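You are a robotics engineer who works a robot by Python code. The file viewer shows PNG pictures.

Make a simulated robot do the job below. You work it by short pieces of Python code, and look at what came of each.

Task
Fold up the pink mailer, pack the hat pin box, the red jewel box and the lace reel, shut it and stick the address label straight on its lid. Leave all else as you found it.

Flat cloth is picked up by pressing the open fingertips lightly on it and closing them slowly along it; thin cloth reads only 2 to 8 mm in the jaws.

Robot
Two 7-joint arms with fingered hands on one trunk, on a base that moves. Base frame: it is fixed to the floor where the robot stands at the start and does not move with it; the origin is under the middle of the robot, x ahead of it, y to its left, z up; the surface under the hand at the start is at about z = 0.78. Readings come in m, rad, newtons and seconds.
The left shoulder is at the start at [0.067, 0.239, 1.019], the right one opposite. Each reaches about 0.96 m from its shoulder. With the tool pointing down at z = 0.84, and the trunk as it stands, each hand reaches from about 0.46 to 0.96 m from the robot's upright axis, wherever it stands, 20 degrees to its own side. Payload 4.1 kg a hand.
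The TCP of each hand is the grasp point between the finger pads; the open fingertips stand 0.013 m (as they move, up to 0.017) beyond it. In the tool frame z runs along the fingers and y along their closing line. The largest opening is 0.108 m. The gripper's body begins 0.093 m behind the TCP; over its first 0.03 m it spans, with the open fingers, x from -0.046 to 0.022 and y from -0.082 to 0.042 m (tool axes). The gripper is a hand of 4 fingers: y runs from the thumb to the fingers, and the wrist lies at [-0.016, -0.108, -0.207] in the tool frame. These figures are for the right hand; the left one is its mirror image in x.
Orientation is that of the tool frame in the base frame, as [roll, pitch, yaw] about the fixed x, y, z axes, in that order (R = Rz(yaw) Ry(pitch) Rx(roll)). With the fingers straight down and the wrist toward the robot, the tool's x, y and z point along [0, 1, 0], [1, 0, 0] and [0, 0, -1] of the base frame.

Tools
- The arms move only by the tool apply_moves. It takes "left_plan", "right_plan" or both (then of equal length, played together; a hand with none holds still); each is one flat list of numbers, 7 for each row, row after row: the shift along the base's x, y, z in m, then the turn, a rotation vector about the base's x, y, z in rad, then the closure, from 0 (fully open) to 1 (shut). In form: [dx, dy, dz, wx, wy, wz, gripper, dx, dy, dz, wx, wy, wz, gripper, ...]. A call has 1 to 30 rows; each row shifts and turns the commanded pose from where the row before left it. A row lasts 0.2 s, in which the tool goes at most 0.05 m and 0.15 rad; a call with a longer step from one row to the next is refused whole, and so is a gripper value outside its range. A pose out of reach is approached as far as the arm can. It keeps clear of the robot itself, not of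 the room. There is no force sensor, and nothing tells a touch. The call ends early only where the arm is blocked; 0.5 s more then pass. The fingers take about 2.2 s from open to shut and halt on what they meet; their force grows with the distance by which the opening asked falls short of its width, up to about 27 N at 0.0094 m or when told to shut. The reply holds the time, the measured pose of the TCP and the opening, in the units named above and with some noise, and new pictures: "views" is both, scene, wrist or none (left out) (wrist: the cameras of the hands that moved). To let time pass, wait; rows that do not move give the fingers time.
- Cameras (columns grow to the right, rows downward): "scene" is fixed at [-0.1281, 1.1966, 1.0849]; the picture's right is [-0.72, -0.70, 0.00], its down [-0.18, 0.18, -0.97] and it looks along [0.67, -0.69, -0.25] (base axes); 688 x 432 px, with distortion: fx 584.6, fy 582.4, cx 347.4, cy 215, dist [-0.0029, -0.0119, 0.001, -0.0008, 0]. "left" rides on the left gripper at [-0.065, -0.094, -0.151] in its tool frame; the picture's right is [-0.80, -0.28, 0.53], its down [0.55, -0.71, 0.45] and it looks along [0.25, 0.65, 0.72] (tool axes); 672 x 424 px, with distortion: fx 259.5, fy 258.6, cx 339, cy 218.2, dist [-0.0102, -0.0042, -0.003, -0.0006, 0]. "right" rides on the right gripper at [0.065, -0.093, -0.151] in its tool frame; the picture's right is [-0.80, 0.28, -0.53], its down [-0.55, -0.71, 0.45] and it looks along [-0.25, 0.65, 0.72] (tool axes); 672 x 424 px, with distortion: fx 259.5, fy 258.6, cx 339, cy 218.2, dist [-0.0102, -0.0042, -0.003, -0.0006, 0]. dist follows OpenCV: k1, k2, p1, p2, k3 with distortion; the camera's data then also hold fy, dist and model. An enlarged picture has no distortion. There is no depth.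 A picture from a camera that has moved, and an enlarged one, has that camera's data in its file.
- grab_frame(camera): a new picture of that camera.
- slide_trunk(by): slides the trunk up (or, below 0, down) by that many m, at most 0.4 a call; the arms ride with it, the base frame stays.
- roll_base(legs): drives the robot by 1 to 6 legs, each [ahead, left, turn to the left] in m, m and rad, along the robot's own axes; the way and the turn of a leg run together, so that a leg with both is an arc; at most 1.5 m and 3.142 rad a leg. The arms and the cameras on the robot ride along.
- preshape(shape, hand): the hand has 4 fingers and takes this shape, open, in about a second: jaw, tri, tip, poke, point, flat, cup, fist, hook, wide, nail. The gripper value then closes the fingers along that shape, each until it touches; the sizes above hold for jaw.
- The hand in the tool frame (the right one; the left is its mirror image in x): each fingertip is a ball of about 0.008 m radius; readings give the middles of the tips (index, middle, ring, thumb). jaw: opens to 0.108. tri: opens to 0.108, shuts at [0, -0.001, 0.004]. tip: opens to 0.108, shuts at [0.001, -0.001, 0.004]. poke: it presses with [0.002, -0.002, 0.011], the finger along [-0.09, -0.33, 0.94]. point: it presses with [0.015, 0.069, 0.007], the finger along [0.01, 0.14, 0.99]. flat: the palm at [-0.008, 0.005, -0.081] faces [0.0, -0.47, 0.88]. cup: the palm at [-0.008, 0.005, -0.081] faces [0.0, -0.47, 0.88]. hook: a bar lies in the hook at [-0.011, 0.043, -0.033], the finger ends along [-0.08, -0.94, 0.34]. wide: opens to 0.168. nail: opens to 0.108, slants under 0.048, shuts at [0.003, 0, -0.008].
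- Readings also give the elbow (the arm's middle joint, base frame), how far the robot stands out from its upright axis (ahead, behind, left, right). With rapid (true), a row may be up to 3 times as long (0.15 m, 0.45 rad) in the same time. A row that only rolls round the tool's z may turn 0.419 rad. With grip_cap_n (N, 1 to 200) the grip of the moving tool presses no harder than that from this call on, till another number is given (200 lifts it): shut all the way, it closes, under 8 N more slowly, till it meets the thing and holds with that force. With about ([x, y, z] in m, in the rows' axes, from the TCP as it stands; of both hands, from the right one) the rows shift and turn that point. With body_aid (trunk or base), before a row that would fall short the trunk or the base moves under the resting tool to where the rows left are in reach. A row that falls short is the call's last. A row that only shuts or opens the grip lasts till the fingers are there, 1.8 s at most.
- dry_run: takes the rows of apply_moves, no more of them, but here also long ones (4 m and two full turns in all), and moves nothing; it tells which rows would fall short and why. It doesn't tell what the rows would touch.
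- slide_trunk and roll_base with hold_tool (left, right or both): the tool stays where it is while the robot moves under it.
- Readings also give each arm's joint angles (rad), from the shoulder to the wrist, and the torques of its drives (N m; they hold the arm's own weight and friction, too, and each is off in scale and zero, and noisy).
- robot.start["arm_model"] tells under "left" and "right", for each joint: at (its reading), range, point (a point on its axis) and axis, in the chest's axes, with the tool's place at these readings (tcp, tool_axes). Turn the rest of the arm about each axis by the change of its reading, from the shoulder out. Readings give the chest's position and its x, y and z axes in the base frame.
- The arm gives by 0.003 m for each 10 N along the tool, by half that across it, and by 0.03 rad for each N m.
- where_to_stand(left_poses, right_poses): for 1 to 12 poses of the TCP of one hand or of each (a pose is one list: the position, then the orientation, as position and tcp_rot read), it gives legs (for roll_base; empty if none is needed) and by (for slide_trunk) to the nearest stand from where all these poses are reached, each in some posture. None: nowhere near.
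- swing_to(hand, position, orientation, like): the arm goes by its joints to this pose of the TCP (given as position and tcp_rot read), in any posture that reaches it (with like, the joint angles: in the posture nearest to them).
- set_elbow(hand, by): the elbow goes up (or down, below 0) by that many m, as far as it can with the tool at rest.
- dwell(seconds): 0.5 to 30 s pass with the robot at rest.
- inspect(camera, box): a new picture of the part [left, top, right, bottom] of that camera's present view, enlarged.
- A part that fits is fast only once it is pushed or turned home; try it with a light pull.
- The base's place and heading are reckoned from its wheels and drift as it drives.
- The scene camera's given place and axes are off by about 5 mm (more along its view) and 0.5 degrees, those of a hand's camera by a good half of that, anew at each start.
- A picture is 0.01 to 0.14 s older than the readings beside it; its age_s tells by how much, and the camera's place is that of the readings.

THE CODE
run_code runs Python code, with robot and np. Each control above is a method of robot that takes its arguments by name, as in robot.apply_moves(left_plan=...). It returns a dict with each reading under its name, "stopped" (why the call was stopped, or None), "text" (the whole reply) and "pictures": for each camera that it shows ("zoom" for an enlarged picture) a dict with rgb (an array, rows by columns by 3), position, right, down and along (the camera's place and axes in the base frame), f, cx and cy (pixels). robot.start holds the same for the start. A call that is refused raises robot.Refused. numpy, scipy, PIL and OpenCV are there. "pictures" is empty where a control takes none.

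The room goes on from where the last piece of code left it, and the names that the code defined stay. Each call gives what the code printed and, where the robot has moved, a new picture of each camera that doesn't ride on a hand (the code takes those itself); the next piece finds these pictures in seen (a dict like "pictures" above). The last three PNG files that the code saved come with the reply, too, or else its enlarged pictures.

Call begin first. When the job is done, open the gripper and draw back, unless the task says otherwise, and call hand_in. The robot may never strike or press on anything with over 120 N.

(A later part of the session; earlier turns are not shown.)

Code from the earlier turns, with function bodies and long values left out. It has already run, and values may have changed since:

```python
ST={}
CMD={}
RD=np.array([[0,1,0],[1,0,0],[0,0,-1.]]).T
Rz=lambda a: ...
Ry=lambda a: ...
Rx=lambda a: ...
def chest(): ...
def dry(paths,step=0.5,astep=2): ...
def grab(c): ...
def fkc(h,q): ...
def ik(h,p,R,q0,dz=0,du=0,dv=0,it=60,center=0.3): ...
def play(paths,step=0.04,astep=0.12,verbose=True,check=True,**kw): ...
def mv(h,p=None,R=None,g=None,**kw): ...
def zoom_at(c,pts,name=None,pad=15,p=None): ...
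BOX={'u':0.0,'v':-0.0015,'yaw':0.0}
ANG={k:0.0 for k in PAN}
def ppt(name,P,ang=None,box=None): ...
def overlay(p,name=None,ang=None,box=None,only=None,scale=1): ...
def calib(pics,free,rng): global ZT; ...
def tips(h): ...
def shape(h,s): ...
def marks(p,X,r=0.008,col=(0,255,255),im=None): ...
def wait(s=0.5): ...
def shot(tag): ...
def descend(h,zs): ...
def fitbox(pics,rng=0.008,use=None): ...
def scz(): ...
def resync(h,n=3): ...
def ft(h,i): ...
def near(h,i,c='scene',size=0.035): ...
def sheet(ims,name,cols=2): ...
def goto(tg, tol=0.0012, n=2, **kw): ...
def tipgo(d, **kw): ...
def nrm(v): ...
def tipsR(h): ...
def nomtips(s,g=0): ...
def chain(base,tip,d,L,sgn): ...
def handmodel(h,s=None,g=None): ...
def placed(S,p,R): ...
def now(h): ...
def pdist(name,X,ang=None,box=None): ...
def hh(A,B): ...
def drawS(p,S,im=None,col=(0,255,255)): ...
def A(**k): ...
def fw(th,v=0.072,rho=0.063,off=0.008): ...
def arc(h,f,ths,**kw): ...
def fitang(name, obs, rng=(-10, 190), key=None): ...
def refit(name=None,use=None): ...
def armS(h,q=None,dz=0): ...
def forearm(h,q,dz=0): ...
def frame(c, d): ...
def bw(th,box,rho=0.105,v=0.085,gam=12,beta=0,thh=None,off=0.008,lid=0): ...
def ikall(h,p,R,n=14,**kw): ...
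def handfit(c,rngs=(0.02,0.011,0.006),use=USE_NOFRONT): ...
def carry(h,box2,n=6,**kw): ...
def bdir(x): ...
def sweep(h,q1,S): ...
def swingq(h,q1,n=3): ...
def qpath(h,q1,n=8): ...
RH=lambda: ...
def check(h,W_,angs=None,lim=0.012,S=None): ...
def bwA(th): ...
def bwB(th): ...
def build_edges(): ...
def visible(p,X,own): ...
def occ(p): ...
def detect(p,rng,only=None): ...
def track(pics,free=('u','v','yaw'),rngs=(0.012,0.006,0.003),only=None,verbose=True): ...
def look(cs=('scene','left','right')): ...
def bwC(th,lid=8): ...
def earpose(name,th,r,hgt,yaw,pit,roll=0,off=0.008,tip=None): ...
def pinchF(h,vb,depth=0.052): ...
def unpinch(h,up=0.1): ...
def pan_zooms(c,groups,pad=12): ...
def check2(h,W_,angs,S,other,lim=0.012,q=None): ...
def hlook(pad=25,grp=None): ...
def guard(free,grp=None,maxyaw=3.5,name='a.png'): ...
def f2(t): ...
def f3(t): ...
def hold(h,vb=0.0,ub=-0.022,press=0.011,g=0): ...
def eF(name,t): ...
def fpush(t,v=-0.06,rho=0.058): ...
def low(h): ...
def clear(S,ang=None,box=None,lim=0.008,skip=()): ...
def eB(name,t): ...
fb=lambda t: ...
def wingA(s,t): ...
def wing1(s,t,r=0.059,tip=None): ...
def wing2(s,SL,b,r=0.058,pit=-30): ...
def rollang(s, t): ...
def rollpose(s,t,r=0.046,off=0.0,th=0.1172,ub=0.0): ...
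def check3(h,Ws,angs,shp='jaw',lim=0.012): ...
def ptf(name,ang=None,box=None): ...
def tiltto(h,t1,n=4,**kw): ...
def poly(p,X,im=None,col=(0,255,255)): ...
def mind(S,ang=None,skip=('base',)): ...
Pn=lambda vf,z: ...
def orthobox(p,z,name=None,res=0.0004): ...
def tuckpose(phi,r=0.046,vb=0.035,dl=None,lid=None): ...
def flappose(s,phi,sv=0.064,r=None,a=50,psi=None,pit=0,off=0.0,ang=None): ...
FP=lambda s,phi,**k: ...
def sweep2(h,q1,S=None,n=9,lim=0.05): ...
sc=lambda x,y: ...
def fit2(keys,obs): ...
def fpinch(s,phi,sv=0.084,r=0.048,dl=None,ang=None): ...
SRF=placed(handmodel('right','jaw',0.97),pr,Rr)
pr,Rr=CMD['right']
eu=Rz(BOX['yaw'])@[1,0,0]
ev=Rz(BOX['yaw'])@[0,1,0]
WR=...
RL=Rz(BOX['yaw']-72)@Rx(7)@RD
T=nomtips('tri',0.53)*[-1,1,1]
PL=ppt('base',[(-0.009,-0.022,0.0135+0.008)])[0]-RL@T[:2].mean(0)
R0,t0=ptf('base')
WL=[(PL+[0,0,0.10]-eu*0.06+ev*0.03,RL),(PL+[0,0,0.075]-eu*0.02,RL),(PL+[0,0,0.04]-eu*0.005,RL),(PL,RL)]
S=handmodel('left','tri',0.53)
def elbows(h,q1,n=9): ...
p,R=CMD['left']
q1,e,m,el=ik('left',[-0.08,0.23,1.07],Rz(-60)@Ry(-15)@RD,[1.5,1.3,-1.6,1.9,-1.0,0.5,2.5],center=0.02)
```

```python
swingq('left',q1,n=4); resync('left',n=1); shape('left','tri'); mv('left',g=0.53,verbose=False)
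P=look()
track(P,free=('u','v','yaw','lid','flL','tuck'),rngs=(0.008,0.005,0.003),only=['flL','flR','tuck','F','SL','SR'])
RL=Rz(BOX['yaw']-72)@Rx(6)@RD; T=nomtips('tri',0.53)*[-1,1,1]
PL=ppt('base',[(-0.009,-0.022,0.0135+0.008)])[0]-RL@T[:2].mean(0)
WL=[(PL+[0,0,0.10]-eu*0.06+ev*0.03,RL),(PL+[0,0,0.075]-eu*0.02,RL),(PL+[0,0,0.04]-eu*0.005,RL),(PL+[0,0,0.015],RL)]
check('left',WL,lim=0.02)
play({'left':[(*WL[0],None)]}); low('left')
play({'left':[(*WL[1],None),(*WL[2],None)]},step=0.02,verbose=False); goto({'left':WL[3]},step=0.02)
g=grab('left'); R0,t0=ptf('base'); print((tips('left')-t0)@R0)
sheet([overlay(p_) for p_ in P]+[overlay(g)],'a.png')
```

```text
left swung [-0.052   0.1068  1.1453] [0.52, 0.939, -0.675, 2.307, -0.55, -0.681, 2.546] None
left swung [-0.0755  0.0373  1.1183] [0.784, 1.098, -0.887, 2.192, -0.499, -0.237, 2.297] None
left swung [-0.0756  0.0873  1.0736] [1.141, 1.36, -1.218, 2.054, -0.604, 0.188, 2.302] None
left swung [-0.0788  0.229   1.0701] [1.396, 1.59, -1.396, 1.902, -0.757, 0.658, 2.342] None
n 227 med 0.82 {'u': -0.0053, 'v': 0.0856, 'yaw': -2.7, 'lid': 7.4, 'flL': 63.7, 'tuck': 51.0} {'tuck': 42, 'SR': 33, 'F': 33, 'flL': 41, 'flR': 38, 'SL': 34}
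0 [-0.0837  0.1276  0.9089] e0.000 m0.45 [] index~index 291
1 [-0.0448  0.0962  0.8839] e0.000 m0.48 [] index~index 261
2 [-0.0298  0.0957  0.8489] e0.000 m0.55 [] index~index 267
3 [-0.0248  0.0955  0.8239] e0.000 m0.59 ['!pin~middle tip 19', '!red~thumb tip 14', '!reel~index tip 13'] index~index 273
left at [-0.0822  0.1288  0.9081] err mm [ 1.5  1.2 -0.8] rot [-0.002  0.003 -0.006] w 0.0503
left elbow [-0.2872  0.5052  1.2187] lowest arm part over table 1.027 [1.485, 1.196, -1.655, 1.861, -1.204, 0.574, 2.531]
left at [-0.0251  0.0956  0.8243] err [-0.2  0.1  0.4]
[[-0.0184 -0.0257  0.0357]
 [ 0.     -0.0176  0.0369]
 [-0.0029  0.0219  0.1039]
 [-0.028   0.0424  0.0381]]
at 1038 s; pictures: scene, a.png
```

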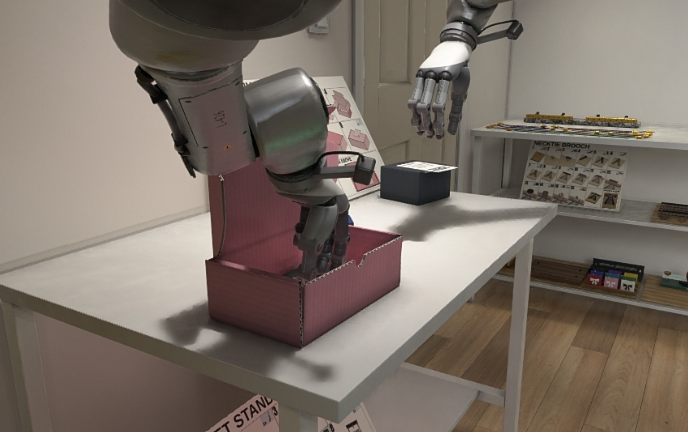

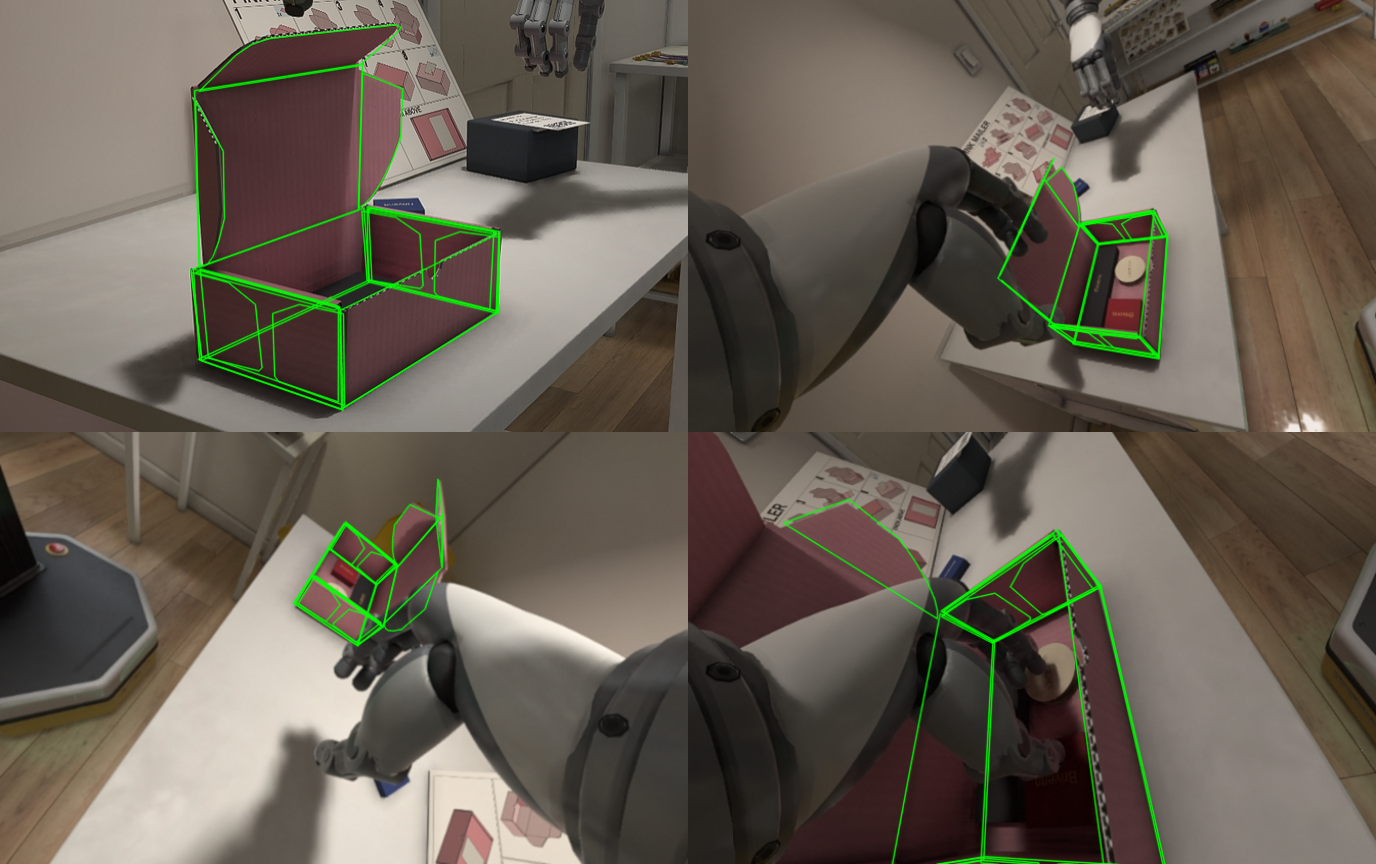

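```python
descend('left',[PL[2]+0.004,PL[2]-0.001,PL[2]-0.0075]); wait(); print((tips('left')-t0)@R0)
ANG.update(flL=61,lid=6.5)
p,R=fpinch(-1,0,dl=12); pre=p-R@[0,0,0.08]
print(ST['right_joint angles'])
for q,m,el in ikall('right',pre,R): print(q,m,el)
print(dry({'right':[([0.0,-0.22,0.97],Rz(BOX['yaw']+20)@Rx(50)@RD,0.55),(pre,R,0.55),(p,R,0.55)]+[(*fpinch(-1,f),0.55) for f in (25,65,103)]}))
```

```text
0.8129 meas 0.8121 tips z [0.807  0.8082 0.8752 0.8094] tq [21.04, 6.11, 8.65, 1.04, 0.95, -0.49, -0.09]
0.8079 meas 0.8102 tips z [0.805  0.8061 0.8733 0.8076] tq [17.73, 4.28, 6.17, 0.0, 0.48, -0.12, -0.11]
0.8014 meas 0.8104 tips z [0.8049 0.8062 0.8737 0.8097] tq [12.88, 3.48, 1.81, -0.42, -0.33, 0.35, -0.28]
[[-0.0143 -0.0245  0.0215]
 [ 0.0041 -0.0163  0.0228]
 [ 0.0013  0.022   0.0904]
 [-0.0233  0.0439  0.0255]]
[1.482, 1.353, -1.414, 1.817, 2.272, -0.979, -0.901]
[ 0.7763  1.0795 -1.131   1.6099 -1.8073 -0.3648 -1.6729] 0.9034165196264246 [-0.3319 -0.5425  1.0297]
[ 0.3071  0.6507 -0.4846  1.91    0.5759 -0.2074  1.7013] 0.6032893043316205 [-0.4185 -0.4601  0.8525]
[ 0.2513  0.4124 -0.2003  1.9616  0.9573 -0.5107  1.1603] 0.5516736773663178 [-0.4322 -0.3893  0.8071]
[ 0.945   1.1439 -1.3256  1.9899  2.1599  0.5386  0.6869] 0.5233523864182865 [-0.3147 -0.5452  1.0784]
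[ 0.2764  0.387  -0.0896  1.5822 -1.5165  0.5263 -2.7395] 0.2624264509308487 [-0.4221 -0.3824  0.8082]
every row is in reach
at 1040 s; pictures: scene
```

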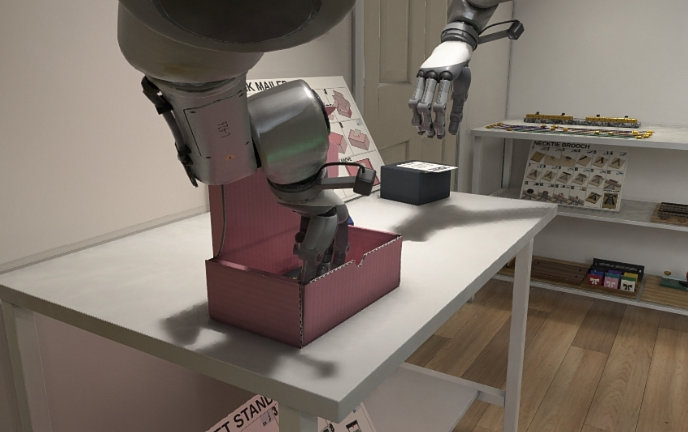

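```python
play({'right':[([0.0,-0.22,0.97],Rz(BOX['yaw']+20)@Rx(50)@RD,0.55)]}); low('right')
play({'right':[(pre,R,0.55)]}); low('right')
P=look(); track(P,free=('u','v','yaw','lid','flR','tuck'),rngs=(0.008,0.005,0.003),only=['flL','flR','tuck','F','SL','SR'])
p,R=fpinch(-1,ANG['flR'],dl=12)
goto({'right':(p-R@[0,0,0.035],R)},step=0.02); print(clear(now('right'),lim=0.02))
goto({'right':(p,R)},step=0.015); print(clear(now('right'),lim=0.03)); low('right')
P=look(); Z=pan_zooms('right',[['flR','lid']],pad=10)
sheet([overlay(p_) for p_ in P+Z],'a.png')
```

```text
right at [-0.0011 -0.222   0.9698] err mm [-1.1 -2.  -0.2] rot [ 0.003 -0.004 -0.001] w 0.0488
right elbow [-0.3398 -0.5603  1.216 ] lowest arm part over table 1.021 [1.342, 1.389, -1.443, 1.845, 2.47, -0.442, 0.159]
right at [ 0.0401 -0.1455  0.9414] err mm [-0.1 -2.   0.8] rot [-0.001 -0.001  0.001] w 0.0488
right elbow [-0.3545 -0.547   1.0128] lowest arm part over table 0.870 [0.66, 1.079, -0.878, 1.962, 2.423, 0.271, 0.3]
n 195 med 0.52 {'u': -0.004, 'v': 0.0841, 'yaw': -2.0, 'lid': 4.9, 'flR': 0.1, 'tuck': 55.8} {'flL': 16, 'SR': 20, 'F': 52, 'SL': 21, 'tuck': 49, 'flR': 31}
right at [ 0.057  -0.1008  0.9412] err [-0.6 -0.  -0. ]
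[]
right at [ 0.0656 -0.066   0.9405] err [-0.5  0.8 -0.8]
['flR~index tip 23', 'flR~index 26', 'flR~middle tip 23', 'flR~middle 26', 'flR~ring tip 24', 'flR~ring 26', 'flR~thumb tip 20', 'flR~thumb 22']
right elbow [-0.2889 -0.5004  1.0213] lowest arm part over table 0.875 [0.873, 0.951, -1.063, 1.88, 2.571, 0.382, 0.211]
at 1052 s; pictures: scene, a.png
```

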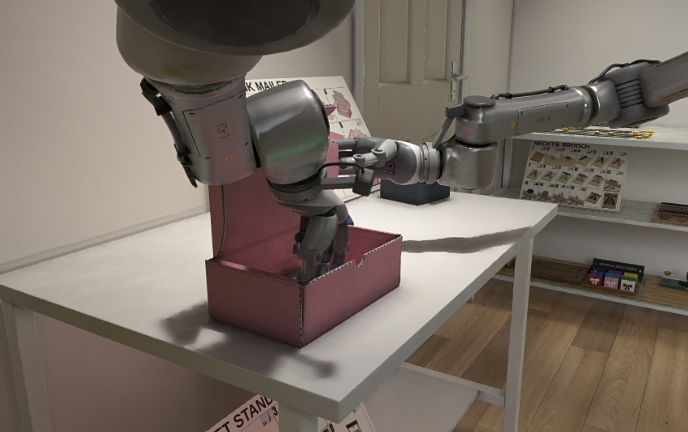

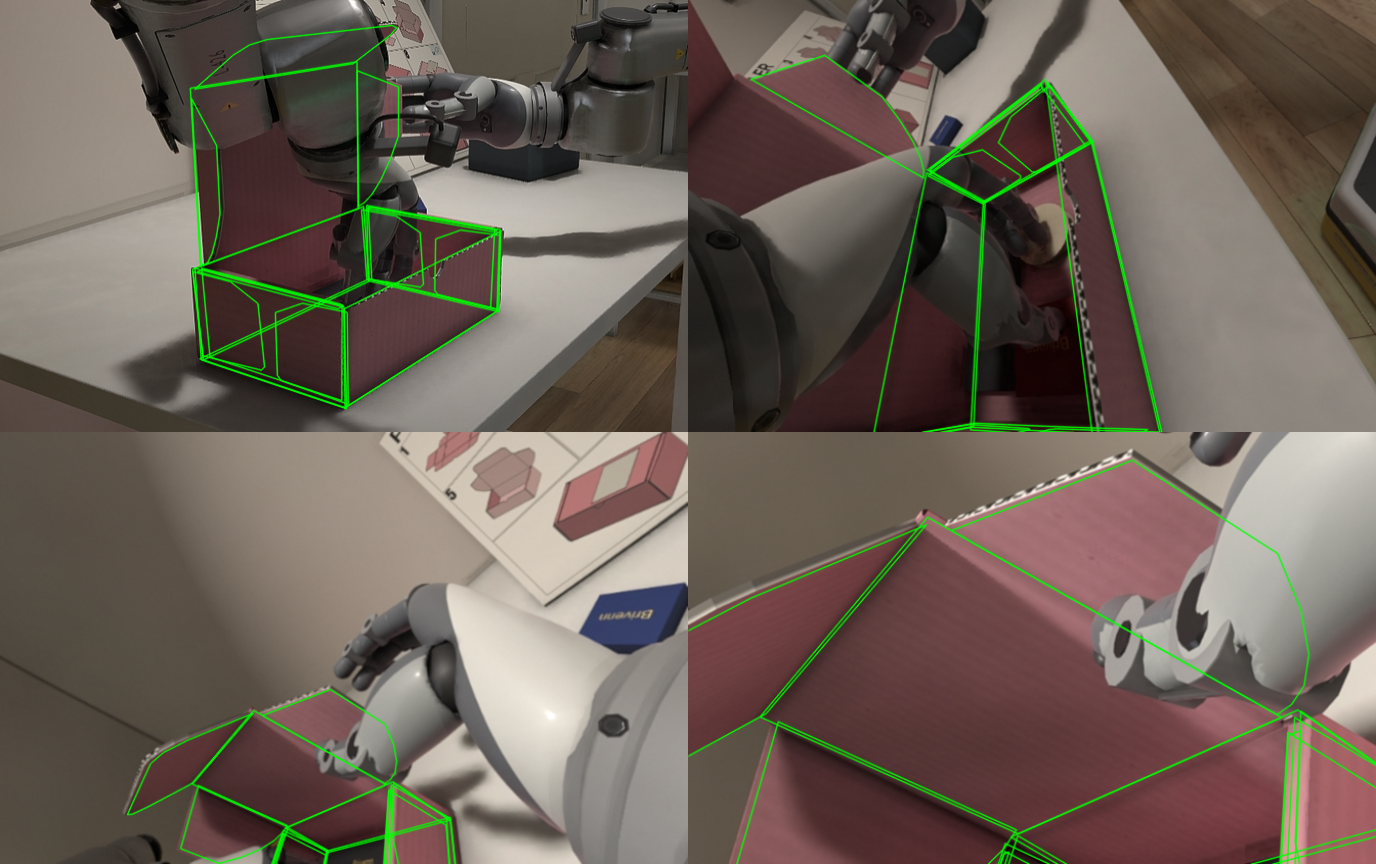

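```python
seq1=((6,20,4.5),(12,26,4),(20,29,3.5),(28,28,3),(36,25,2.5),(45,20,2)); seq2=((55,12),(65,5),(75,-3),(85,-11),(95,-19),(103,-25))
t=dry({'right':[(*fpinch(-1,f,dl=d,ang={'lid':l}),None) for f,d,l in seq1]+[(*fpinch(-1,f,dl=d,ang={'lid':2}),None) for f,d in seq2]}); print(t)
play({'right':[(None,None,0.85),(None,None,1.0)]},grip_cap_n=25); wait()
Rt,tt=ptf('flR'); L=(tips('right')-tt)@Rt-[0.1428,-0.097,0]; print(L); rF=-float(L[[0,1,3],1].mean()); print(rF)
play({'right':[(*fpinch(-1,f,r=rF,dl=d,ang={'lid':l}),None) for f,d,l in seq1]},step=0.008,astep=0.08); wait()
ANG.update(flR=38,lid=3)
P=look(); Z=pan_zooms('right',[['flR','lid']],pad=10)
track(P+Z,free=('u','v','yaw','lid','flR'),rngs=(0.01,0.005,0.003),only=['flL','flR','tuck','F','SL','SR'])
sheet([overlay(p_) for p_ in P+Z],'a.png'); low('right')
```

```text
every row is in reach
right at [ 0.0656 -0.0655  0.9404] err mm [-0.5  1.3 -0.9] rot [-0.003 -0.002  0.   ] w 0.0022
[[ 0.0962 -0.0474 -0.0092]
 [ 0.0773 -0.0485 -0.0082]
 [ 0.0586 -0.0503 -0.0057]
 [ 0.0872 -0.0466  0.0054]]
0.04750229786458449
right at [ 0.0332 -0.0484  0.9431] err mm [-1.   2.5  0.6] rot [-0.003  0.002  0.   ] w 0.0
n 192 med 0.47 {'u': -0.0042, 'v': 0.0833, 'yaw': -2.4, 'lid': 0.6, 'flR': 44.6} {'flL': 4, 'SR': 16, 'F': 53, 'SL': 21, 'tuck': 50, 'flR': 43}
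right elbow [-0.2686 -0.3639  0.914 ] lowest arm part over table 0.887 [0.777, 0.494, -0.99, 2.065, 2.541, 1.7, -0.318]
at 1060 s; pictures: scene, a.png
```

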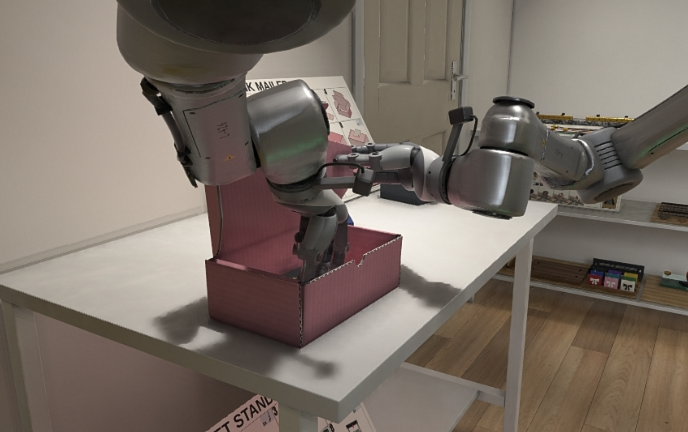

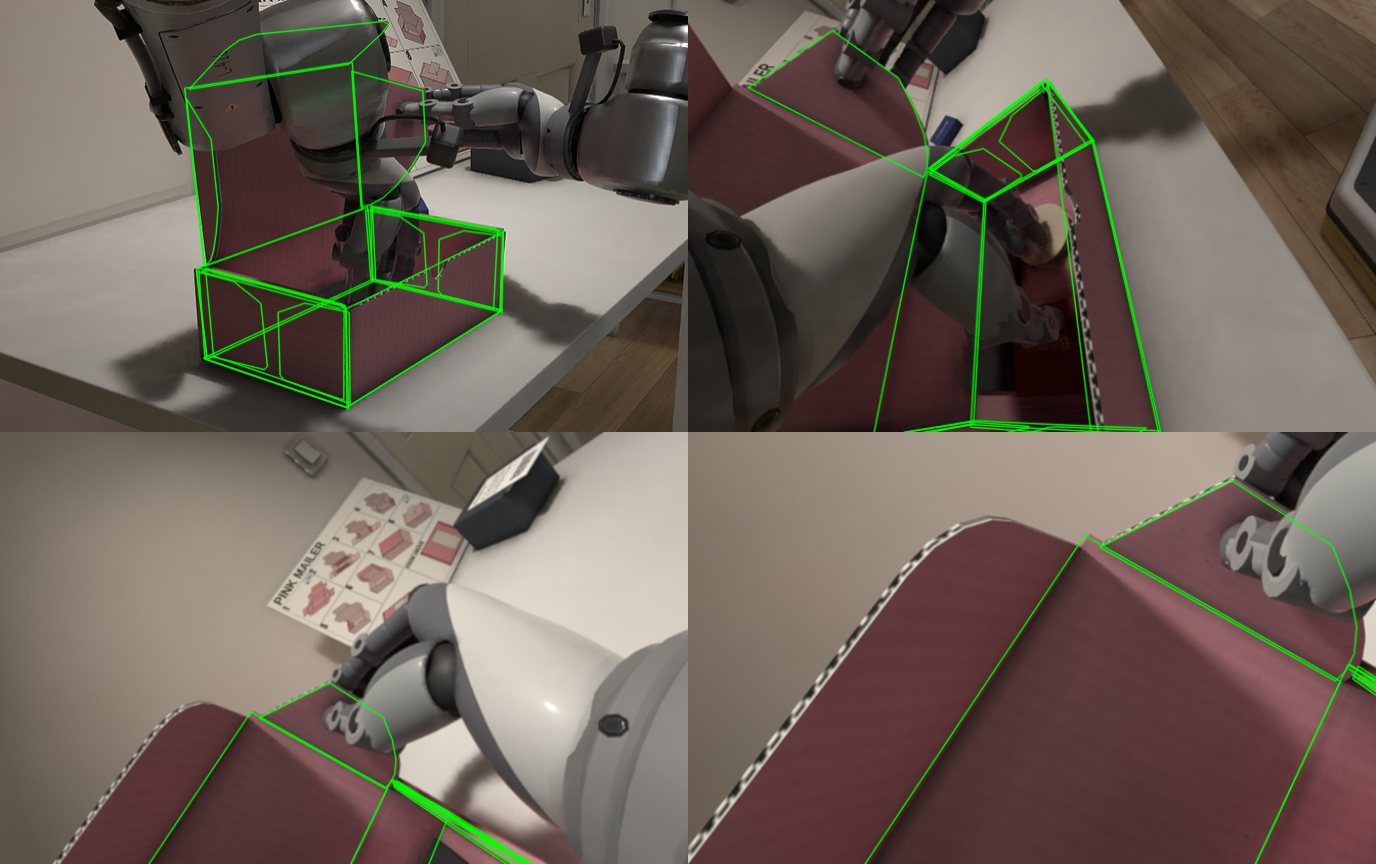

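```python
LA={'lid':3.0}
play({'right':[(*fpinch(-1,f,r=rF,dl=d,ang=LA),None) for f,d in ((55,11),(65,3),(75,-6),(85,-15),(93,-22),(100,-28))]},step=0.007,astep=0.08); wait()
ANG.update(flR=97,lid=3); print(hh(now('right'),now('left')))
P=look(('left','right')); Z=pan_zooms('left',[['flR']],pad=10)
track(P+Z,free=('lid','flR'),rngs=(0.008,0.005,0.003),only=['flL','flR','tuck']); im1=overlay(P[0]); low('right')
play({'right':[(*fpinch(-1,f,r=rF,dl=d,ang={'lid':l}),None) for f,d,l in ((88,-20,3.5),(75,-11,5),(62,-3,6))]},step=0.012,astep=0.1); wait()
mv('right',g=0.6,verbose=False); wait()
p,R=CMD['right']; mv('right',p-R@[0,0,0.05],step=0.02); wait()
ANG.update(flR=61,lid=6)
P=look(); Z=pan_zooms('right',[['flR','lid']],pad=10)
track(P+Z,free=('u','v','yaw','lid','flR','tuck'),rngs=(0.008,0.005,0.003),only=['flL','flR','tuck','F','SL','SR'])
sheet([im1]+[overlay(p_) for p_ in P],'a.png'); low('right')
```

```text
right at [ 0.0203 -0.0088  0.9404] err mm [ 0.6  0.6 -1.8] rot [-0.004 -0.001 -0.008] w 0.0
thumb~palm 43
n 50 med 0.44 {'lid': 1.1, 'flR': 104.3} {'tuck': 26, 'flR': 22}
right elbow [-0.3149 -0.2749  0.8468] lowest arm part over table 0.887 [0.627, 0.215, -0.876, 1.981, 2.229, 1.707, -0.518]
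right at [ 0.0203 -0.0367  0.9381] err mm [ 0.9  3.7 -1.7] rot [-0.004 -0.001 -0.005] w 0.0
right at [-0.0244 -0.0623  0.9375] err mm [ 0.1  2.  -0.8] rot [-0.001  0.001 -0.005] w 0.0425
n 202 med 0.40 {'u': -0.0038, 'v': 0.086, 'yaw': -1.7, 'lid': 7.4, 'flR': 58.6, 'tuck': 53.8} {'SR': 16, 'F': 53, 'flL': 6, 'flR': 49, 'SL': 19, 'tuck': 53}
right elbow [-0.3555 -0.3843  0.8488] lowest arm part over table 9.000 [0.487, 0.489, -0.869, 2.246, 2.353, 1.487, -0.456]
at 1069 s; pictures: scene, a.png
```

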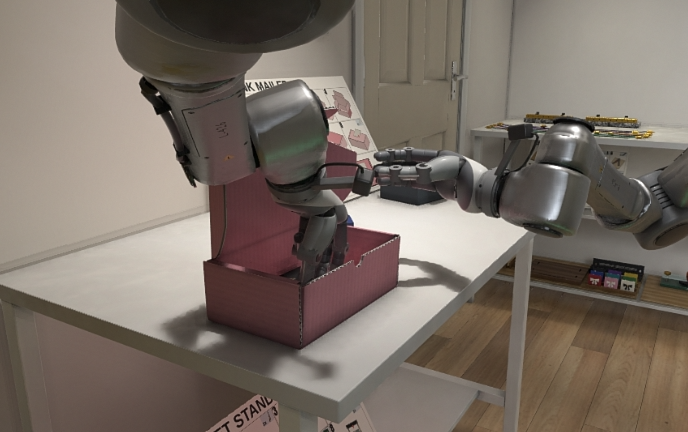

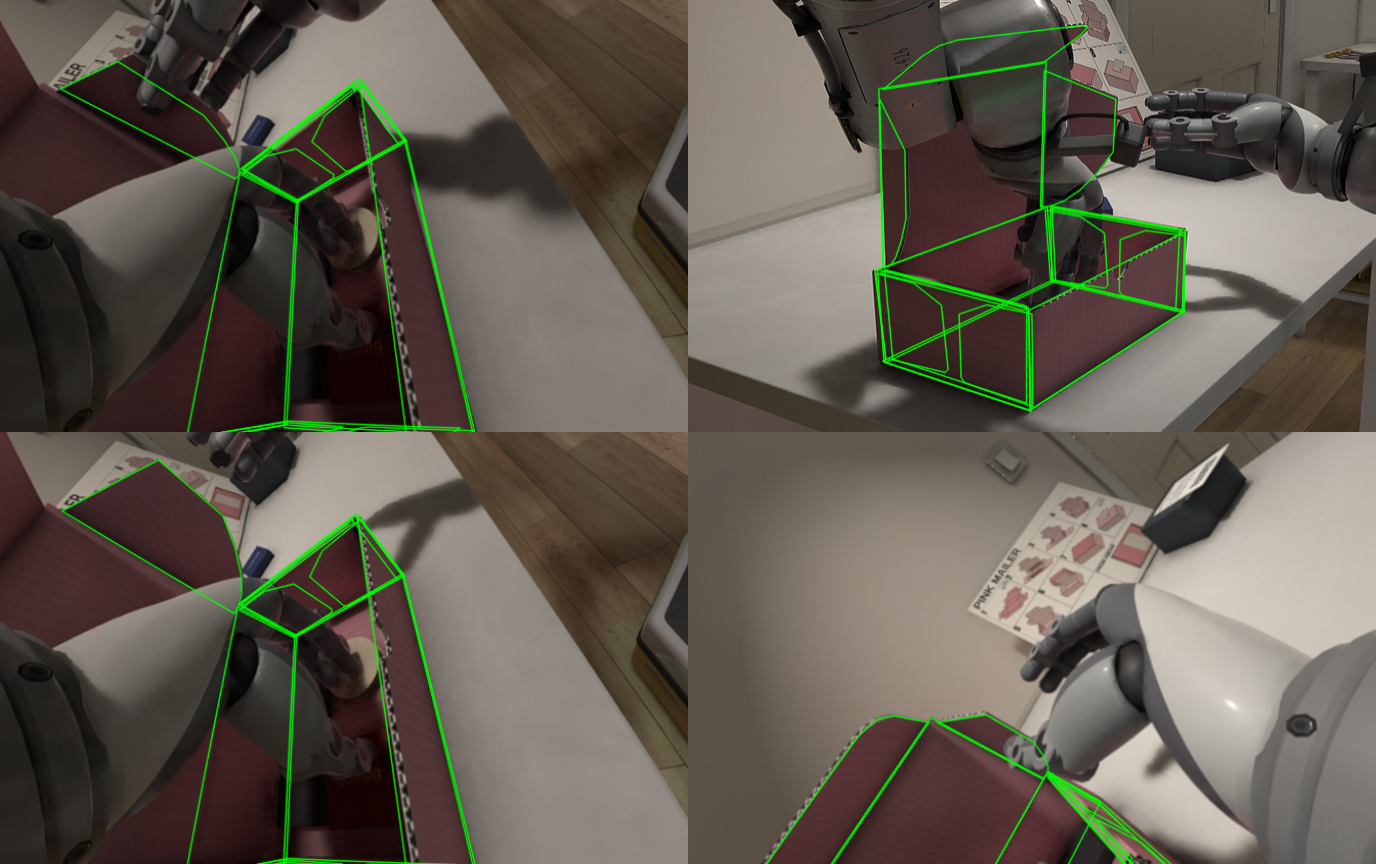

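```python
descend('left',[0.813]); 
play({'left':[(*WL[2],None),(*WL[1],None),(*WL[0],None),(WL[0][0]+[-0.0,0.13,0.03],RL,None)]},step=0.025); low('left')
mv('right',CMD['right'][0]+[-0.0,-0.06,0.01],verbose=False)
shape('right','point'); shape('left','point'); play({'left':[(None,None,0.0)],'right':[(None,None,0.0)]},verbose=False)
P=look()
track(P,free=('u','v','yaw','lid','flL','flR','tuck'),rngs=(0.008,0.005,0.003),only=['flL','flR','tuck','F','SL','SR'])
def EP(s,phi,lid,r=0.044,sv=0.082,off=0.0): return flappose(s,phi,sv=sv,r=r,a=58,psi=-3,off=off,ang={'lid':lid})
for s,h in ((1,'left'),(-1,'right')):
    W_=[EP(s,60,7,r=0.05,off=0.05),EP(s,60,7,r=0.05),EP(s,94,7),EP(s,94,30),EP(s,94,52)]
    print(h,ST[h+'_joint angles'],dry({h:[(*w,None) for w in W_]}))
    check(h,W_,[A(flL=f,flR=f,lid=l) for f,l in ((60,7),(60,7),(94,7),(94,30),(94,52))],lim=0.015)
```

```text
0.8130 meas 0.8114 tips z [0.8057 0.8073 0.8745 0.8088] tq [20.13, 5.19, 8.86, 0.54, 1.1, -0.43, -0.18]
left at [-0.0804  0.2596  0.9393] err mm [3.3 2.  0.4] rot [-0.005 -0.    -0.005] w 0.0497
left elbow [-0.3729  0.5643  1.2169] lowest arm part over table 9.000 [1.328, 1.461, -1.51, 1.815, -0.949, 0.752, 2.11]
n 218 med 0.47 {'u': -0.0031, 'v': 0.0865, 'yaw': -1.5, 'lid': 8.9, 'flL': 63.6, 'flR': 60.4, 'tuck': 52.7} {'tuck': 52, 'SR': 31, 'F': 34, 'flL': 18, 'flR': 50, 'SL': 26}
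left [1.326, 1.461, -1.511, 1.817, -0.951, 0.75, 2.11] every row is in reach
0 [-0.0083  0.2717  0.9228] e0.000 m0.53 [] index tip~thumb 401
1 [-0.0344  0.229   0.9215] e0.000 m0.54 ['flL~index tip -1', 'flL~index 5'] index tip~thumb 353
2 [-0.0411  0.2024  0.9212] e0.000 m0.52 ['flL~index tip -1', 'flL~index 6'] index tip~thumb 326
3 [-0.0683  0.2031  0.8958] e0.000 m0.54 ['flL~index tip -1', 'flL~index 6'] index tip~middle 322
4 [-0.083   0.2034  0.8634] e0.000 m0.55 ['flL~index tip -1', 'flL~index 6', 'SL~index tip 11', 'SL~index 15', 'spL~index tip 10', 'spL~index 15', 'IL~index tip 11'] index tip~ring 322
right [0.445, 0.649, -0.798, 2.334, 2.445, 1.447, -0.41] every row is in reach
0 [-0.0177 -0.0982  0.9228] e0.000 m0.00 [] index tip~index tip 288
1 [-0.0416 -0.0543  0.9215] e0.000 m0.00 ['flR~index tip -1', 'flR~index 5'] index tip~index tip 238
2 [-0.0469 -0.0274  0.9212] e0.000 m0.00 ['flR~index tip -1', 'flR~index 6'] index tip~index tip 212
3 [-0.0741 -0.0267  0.8958] e0.000 m0.03 ['flR~index tip -1', 'flR~index 6'] index tip~index tip 203
4 [-0.0888 -0.0263  0.8634] e0.000 m0.08 ['flR~index tip -1', 'flR~index 6', 'SR~index tip 10', 'SR~index 14', 'spR~index tip 10', 'spR~index 14', 'IR~index tip 10'] index tip~index tip 205
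at 1079 s; pictures: scene, 2117_zoom.png
```

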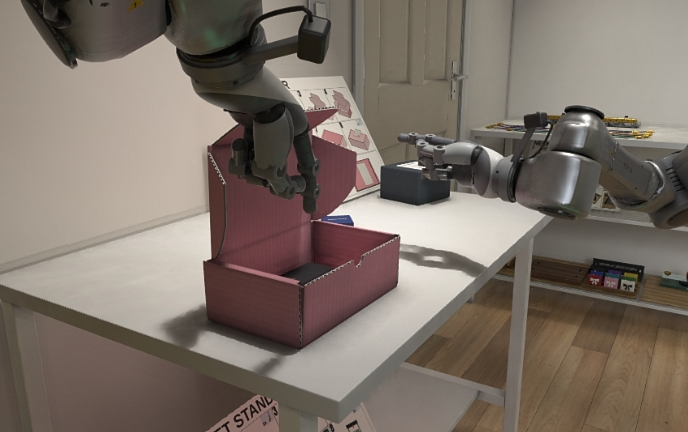

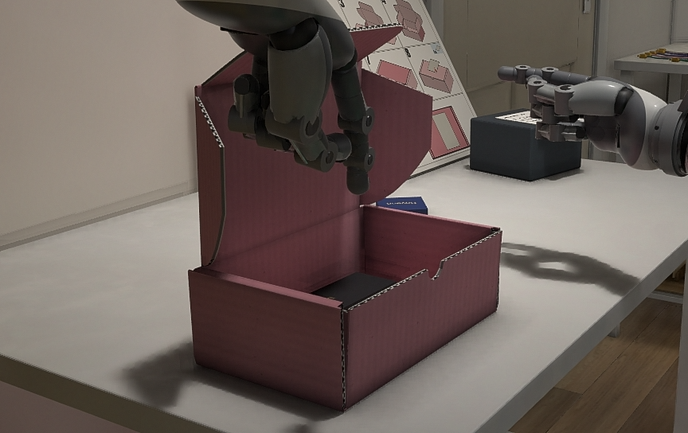

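```python
L0=ANG['lid']-0.8
pl,Rl=EP(1,62,L0,r=0.05,off=0.05); pr,Rr=EP(-1,60,L0,r=0.05,off=0.05)
play({'left':[(CMD['left'][0]+[0,0.06,0],None,None),(pl+[-0.01,0.05,0.01],Rl,None),(pl,Rl,None)],'right':[(CMD['right'][0]+[0,-0.01,0],None,None),(pr+[-0.0,-0.04,0.01],Rr,None),(pr,Rr,None)]},step=0.03); low('left'); low('right')
goto({'left':EP(1,62,L0,r=0.05,off=0.01),'right':EP(-1,60,L0,r=0.05,off=0.01)},step=0.02); low('right')
P=look()
track(P,free=('u','v','yaw','lid','flL','flR','tuck'),rngs=(0.006,0.004,0.003),only=['flL','flR','tuck','F','SL','SR'])
sheet([overlay(p_) for p_ in P],'a.png')
print(clear(now('left'),lim=0.02),clear(now('right'),lim=0.02))
```

```text
left at [-0.0102  0.2713  0.9202] err mm [ 2.4  0.1 -2. ] rot [-0.002 -0.003  0.001] w 0.1039
right at [-0.0196 -0.0981  0.9221] err mm [-0.3  0.1 -0.3] rot [-0.001  0.001  0.001] w 0.0002
left elbow [-0.4044  0.5876  1.1427] lowest arm part over table 9.000 [0.876, 1.431, -1.372, 1.759, 0.113, 0.349, 2.379]
right elbow [-0.2641 -0.4837  1.26  ] lowest arm part over table 0.955 [1.689, 1.134, -2.019, 2.107, 2.658, 0.368, 0.297]
left at [-0.0307  0.2349  0.9229] err [ 1.4 -1.6  2. ]
right at [-0.0377 -0.0632  0.9202] err [ 0.6 -0.1 -0.8]
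right elbow [-0.2439 -0.4529  1.2712] lowest arm part over table 0.953 [1.754, 1.047, -2.07, 2.161, 2.726, 0.494, 0.29]
n 219 med 0.71 {'u': -0.0037, 'v': 0.0863, 'yaw': -1.2, 'lid': 9.5, 'flL': 60.4, 'flR': 59.2, 'tuck': 51.5} {'SR': 19, 'SL': 15, 'tuck': 64, 'F': 43, 'flL': 33, 'flR': 38}
['flL~index tip 9', 'flL~index 15'] ['flR~index tip 10', 'flR~index 15']
at 1086 s; pictures: scene, a.png
```

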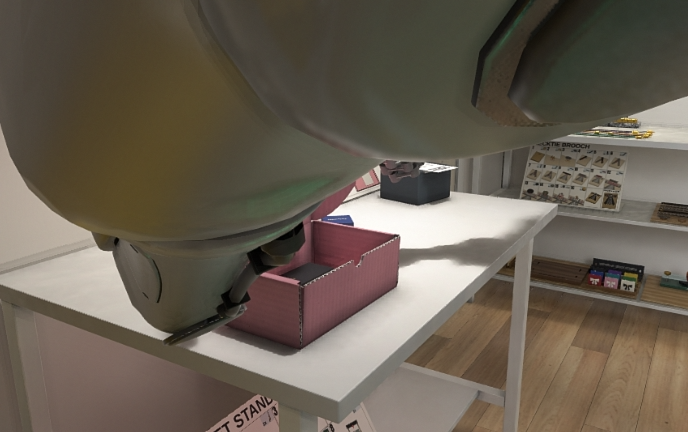

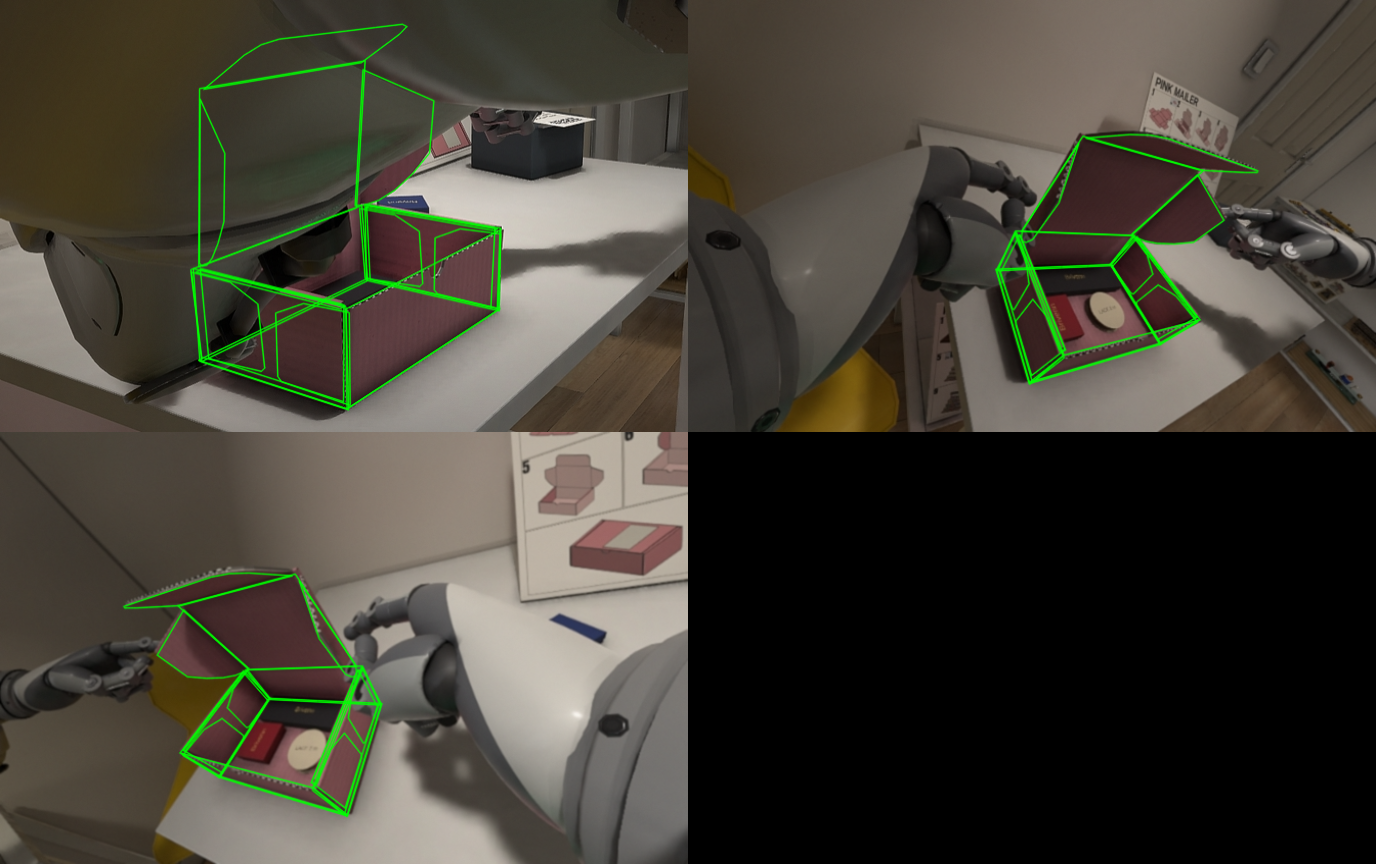

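```python
L0=9.0
seqA=[(60,L0,0.05),(68,L0-1,0.048),(76,L0-2,0.0465),(84,L0-3,0.045),(90,L0-3.5,0.044),(95,L0-3.5,0.0435)]
seqB=[(95,l,0.0435) for l in (10,16,22,30,38,45,52)]
print(dry({h:[(*EP(s,f,l,r=r),None) for f,l,r in seqA+seqB] for s,h in ((1,'left'),(-1,'right'))}))
play({h:[(*EP(s,f,l,r=r),None) for f,l,r in seqA] for s,h in ((1,'left'),(-1,'right'))},step=0.004); wait()
ANG.update(flL=93,flR=93,lid=7)
P=hlook(); Z=pan_zooms('left',[['flR','IR']],pad=10)+pan_zooms('right',[['flL','IL']],pad=10)
track(P+Z,free=('u','v','yaw','lid','flL','flR','tuck'),rngs=(0.006,0.004,0.003),only=['flL','flR','tuck','F','SL','SR'])
sheet([overlay(p_) for p_ in P]+[z['rgb'] for z in Z],'a.png'); low('right')
```

```text
every row is in reach
left at [-0.038   0.2006  0.923 ] err mm [ 1.7 -0.6  0.6] rot [ 0.001  0.003 -0.   ] w 0.1039
right at [-0.0431 -0.0257  0.9239] err mm [1.4 1.3 1.5] rot [ 0.003 -0.002 -0.006] w 0.0002
n 316 med 0.45 {'u': -0.0025, 'v': 0.089, 'yaw': -0.4, 'lid': 5.5, 'flL': 92.5, 'flR': 85.2, 'tuck': 53.6} {'tuck': 98, 'SR': 13, 'F': 93, 'flR': 43, 'SL': 12, 'flL': 50}
right elbow [-0.2247 -0.4188  1.2817] lowest arm part over table 0.956 [1.789, 0.955, -2.068, 2.164, 2.815, 0.565, 0.272]
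at 1089 s; pictures: scene, a.png
```

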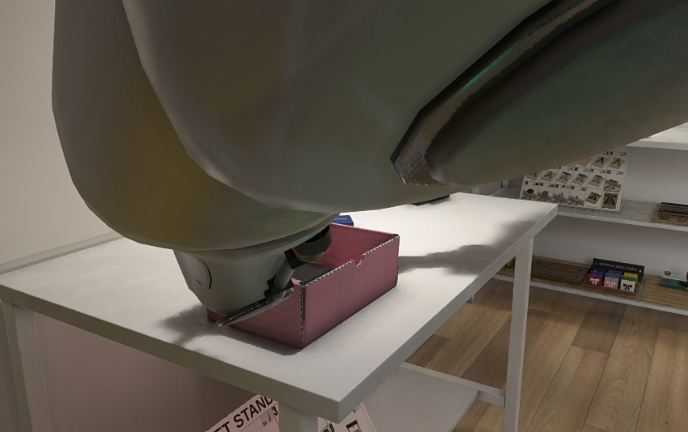

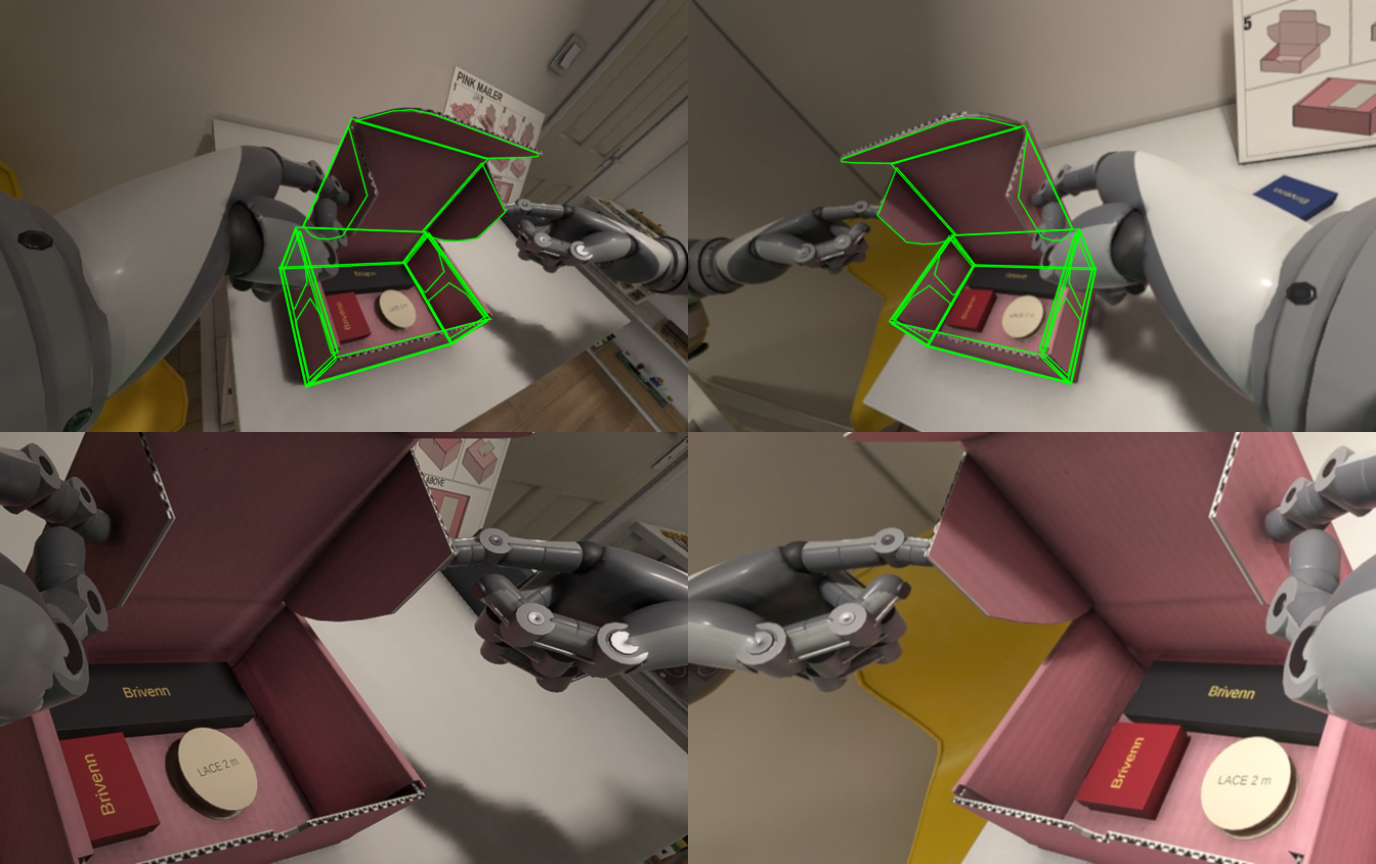

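```python
fit2(['flL'],[(P[0],'flL',(0.248,0.1605,-0.0015),sc(376,193))]); fit2(['flR'],[(P[1],'flR',(0.248,-0.1605,-0.0015),sc(318,193))])
BOXA=dict(BOX); BOX.update(u=-0.0037,v=0.0863,yaw=-1.2); BOXP=dict(BOX)
def both(seq):
    keep=dict(BOX); BOX.update(BOXP); W_={h:[(*EP(s,f,l,r=r),None) for f,l,r in seq] for s,h in ((1,'left'),(-1,'right'))}; BOX.update(keep); return W_
play(both(seqB[:4]),step=0.005); wait()
BOX.update(BOXA); ANG.update(lid=28)
P=hlook(); Z=pan_zooms('left',[['flR','IR']],pad=10)+pan_zooms('right',[['flL','IL']],pad=10)
track(P+Z,free=('u','v','yaw','lid','tuck'),rngs=(0.012,0.008,0.004,0.003),only=['flL','flR','tuck','F','SL','SR'])
sheet([overlay(p_) for p_ in P]+[z['rgb'] for z in Z],'a.png'); low('right')
```

```text
{'flL': np.float64(102.7)} [0.2 2.2]
{'flR': np.float64(96.8)} [0.2 5.7]
left at [-0.0688  0.2016  0.8969] err mm [ 0.3 -0.3  1. ] rot [ 0.004  0.002 -0.002] w 0.1039
right at [-0.0726 -0.0247  0.8989] err mm [1.2 1.7 3. ] rot [ 0.003 -0.004 -0.003] w 0.1038
n 160 med 0.38 {'u': -0.0028, 'v': 0.0842, 'yaw': -0.5, 'lid': 30.9, 'tuck': 52.6} {'flL': 5, 'SR': 17, 'F': 108, 'SL': 19, 'flR': 5, 'tuck': 1}
right elbow [-0.2197 -0.4199  1.2634] lowest arm part over table 0.931 [1.735, 0.934, -2.086, 2.229, 2.777, 0.67, 0.25]
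at 1092 s; pictures: scene, a.png
```

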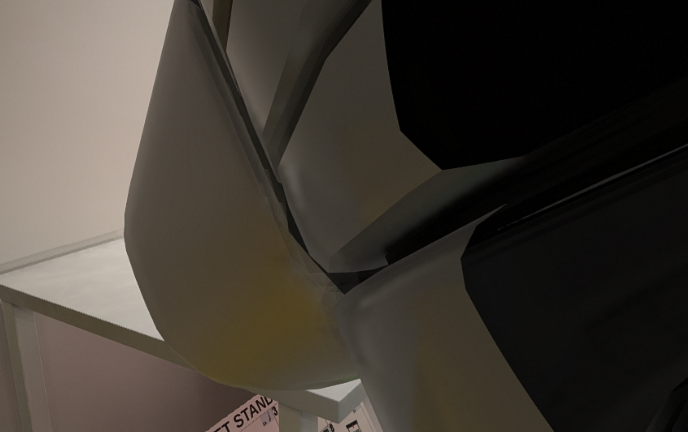

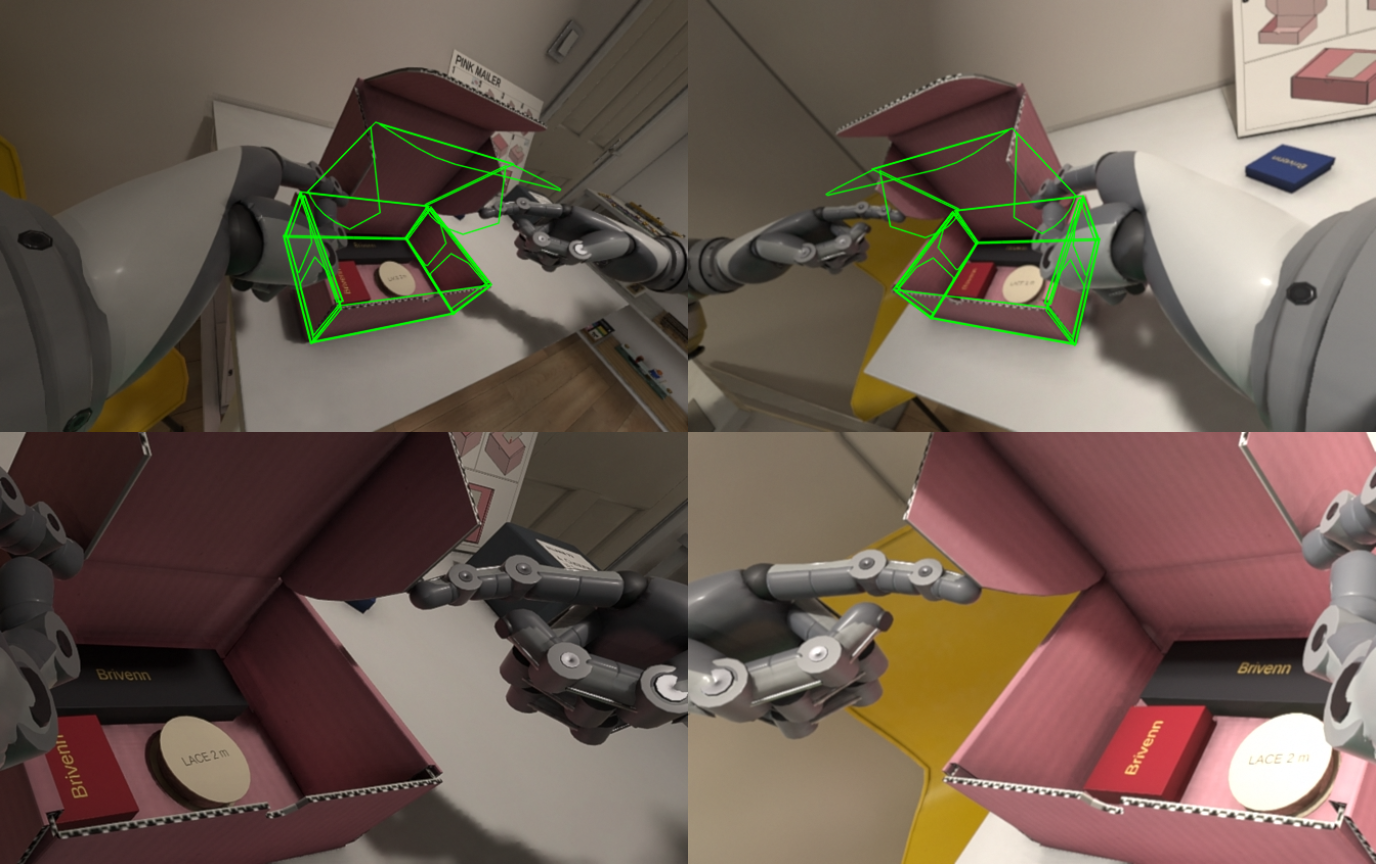

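```python
ANG.update(lid=10,flL=88,flR=88)
fit2(['lid'],[(P[0],'lid',(0.2778,0.097,-0.003),sc(358,80)),(P[1],'lid',(0.2778,-0.097,-0.003),sc(1021-688,85))])
fit2(['flL'],[(Z[0],'flL',(0.248,0.1605,-0.0015),sc(146,452-432))]); fit2(['flR'],[(Z[1],'flR',(0.248,-0.1605,-0.0015),sc(1244-688,445-432))])
cR=ppt('base',[(0.08,-0.1,0.085),(0.04,-0.1,0.07),(0.04,-0.1,0.095)]); cL=cR*0+ppt('base',[(0.08,0.1,0.085),(0.04,0.1,0.07),(0.04,0.1,0.095)])
zs=[zoom_at('left',cR,pad=8),zoom_at('right',cL,pad=8),zoom_at('left',cL,pad=8),zoom_at('right',cR,pad=8)]
sheet([z['rgb'] for z in zs],'a.png'); sheet([overlay(p_) for p_ in P],'b.png')
```

```text
{'lid': np.float64(11.6)} [ 2.6 -0.9  3.8  1.5]
{'flL': np.float64(94.2)} [-1.4  9.5]
{'flR': np.float64(98.6)} [ 1.1 12.8]
at 1092 s; pictures: a.png, b.png
```

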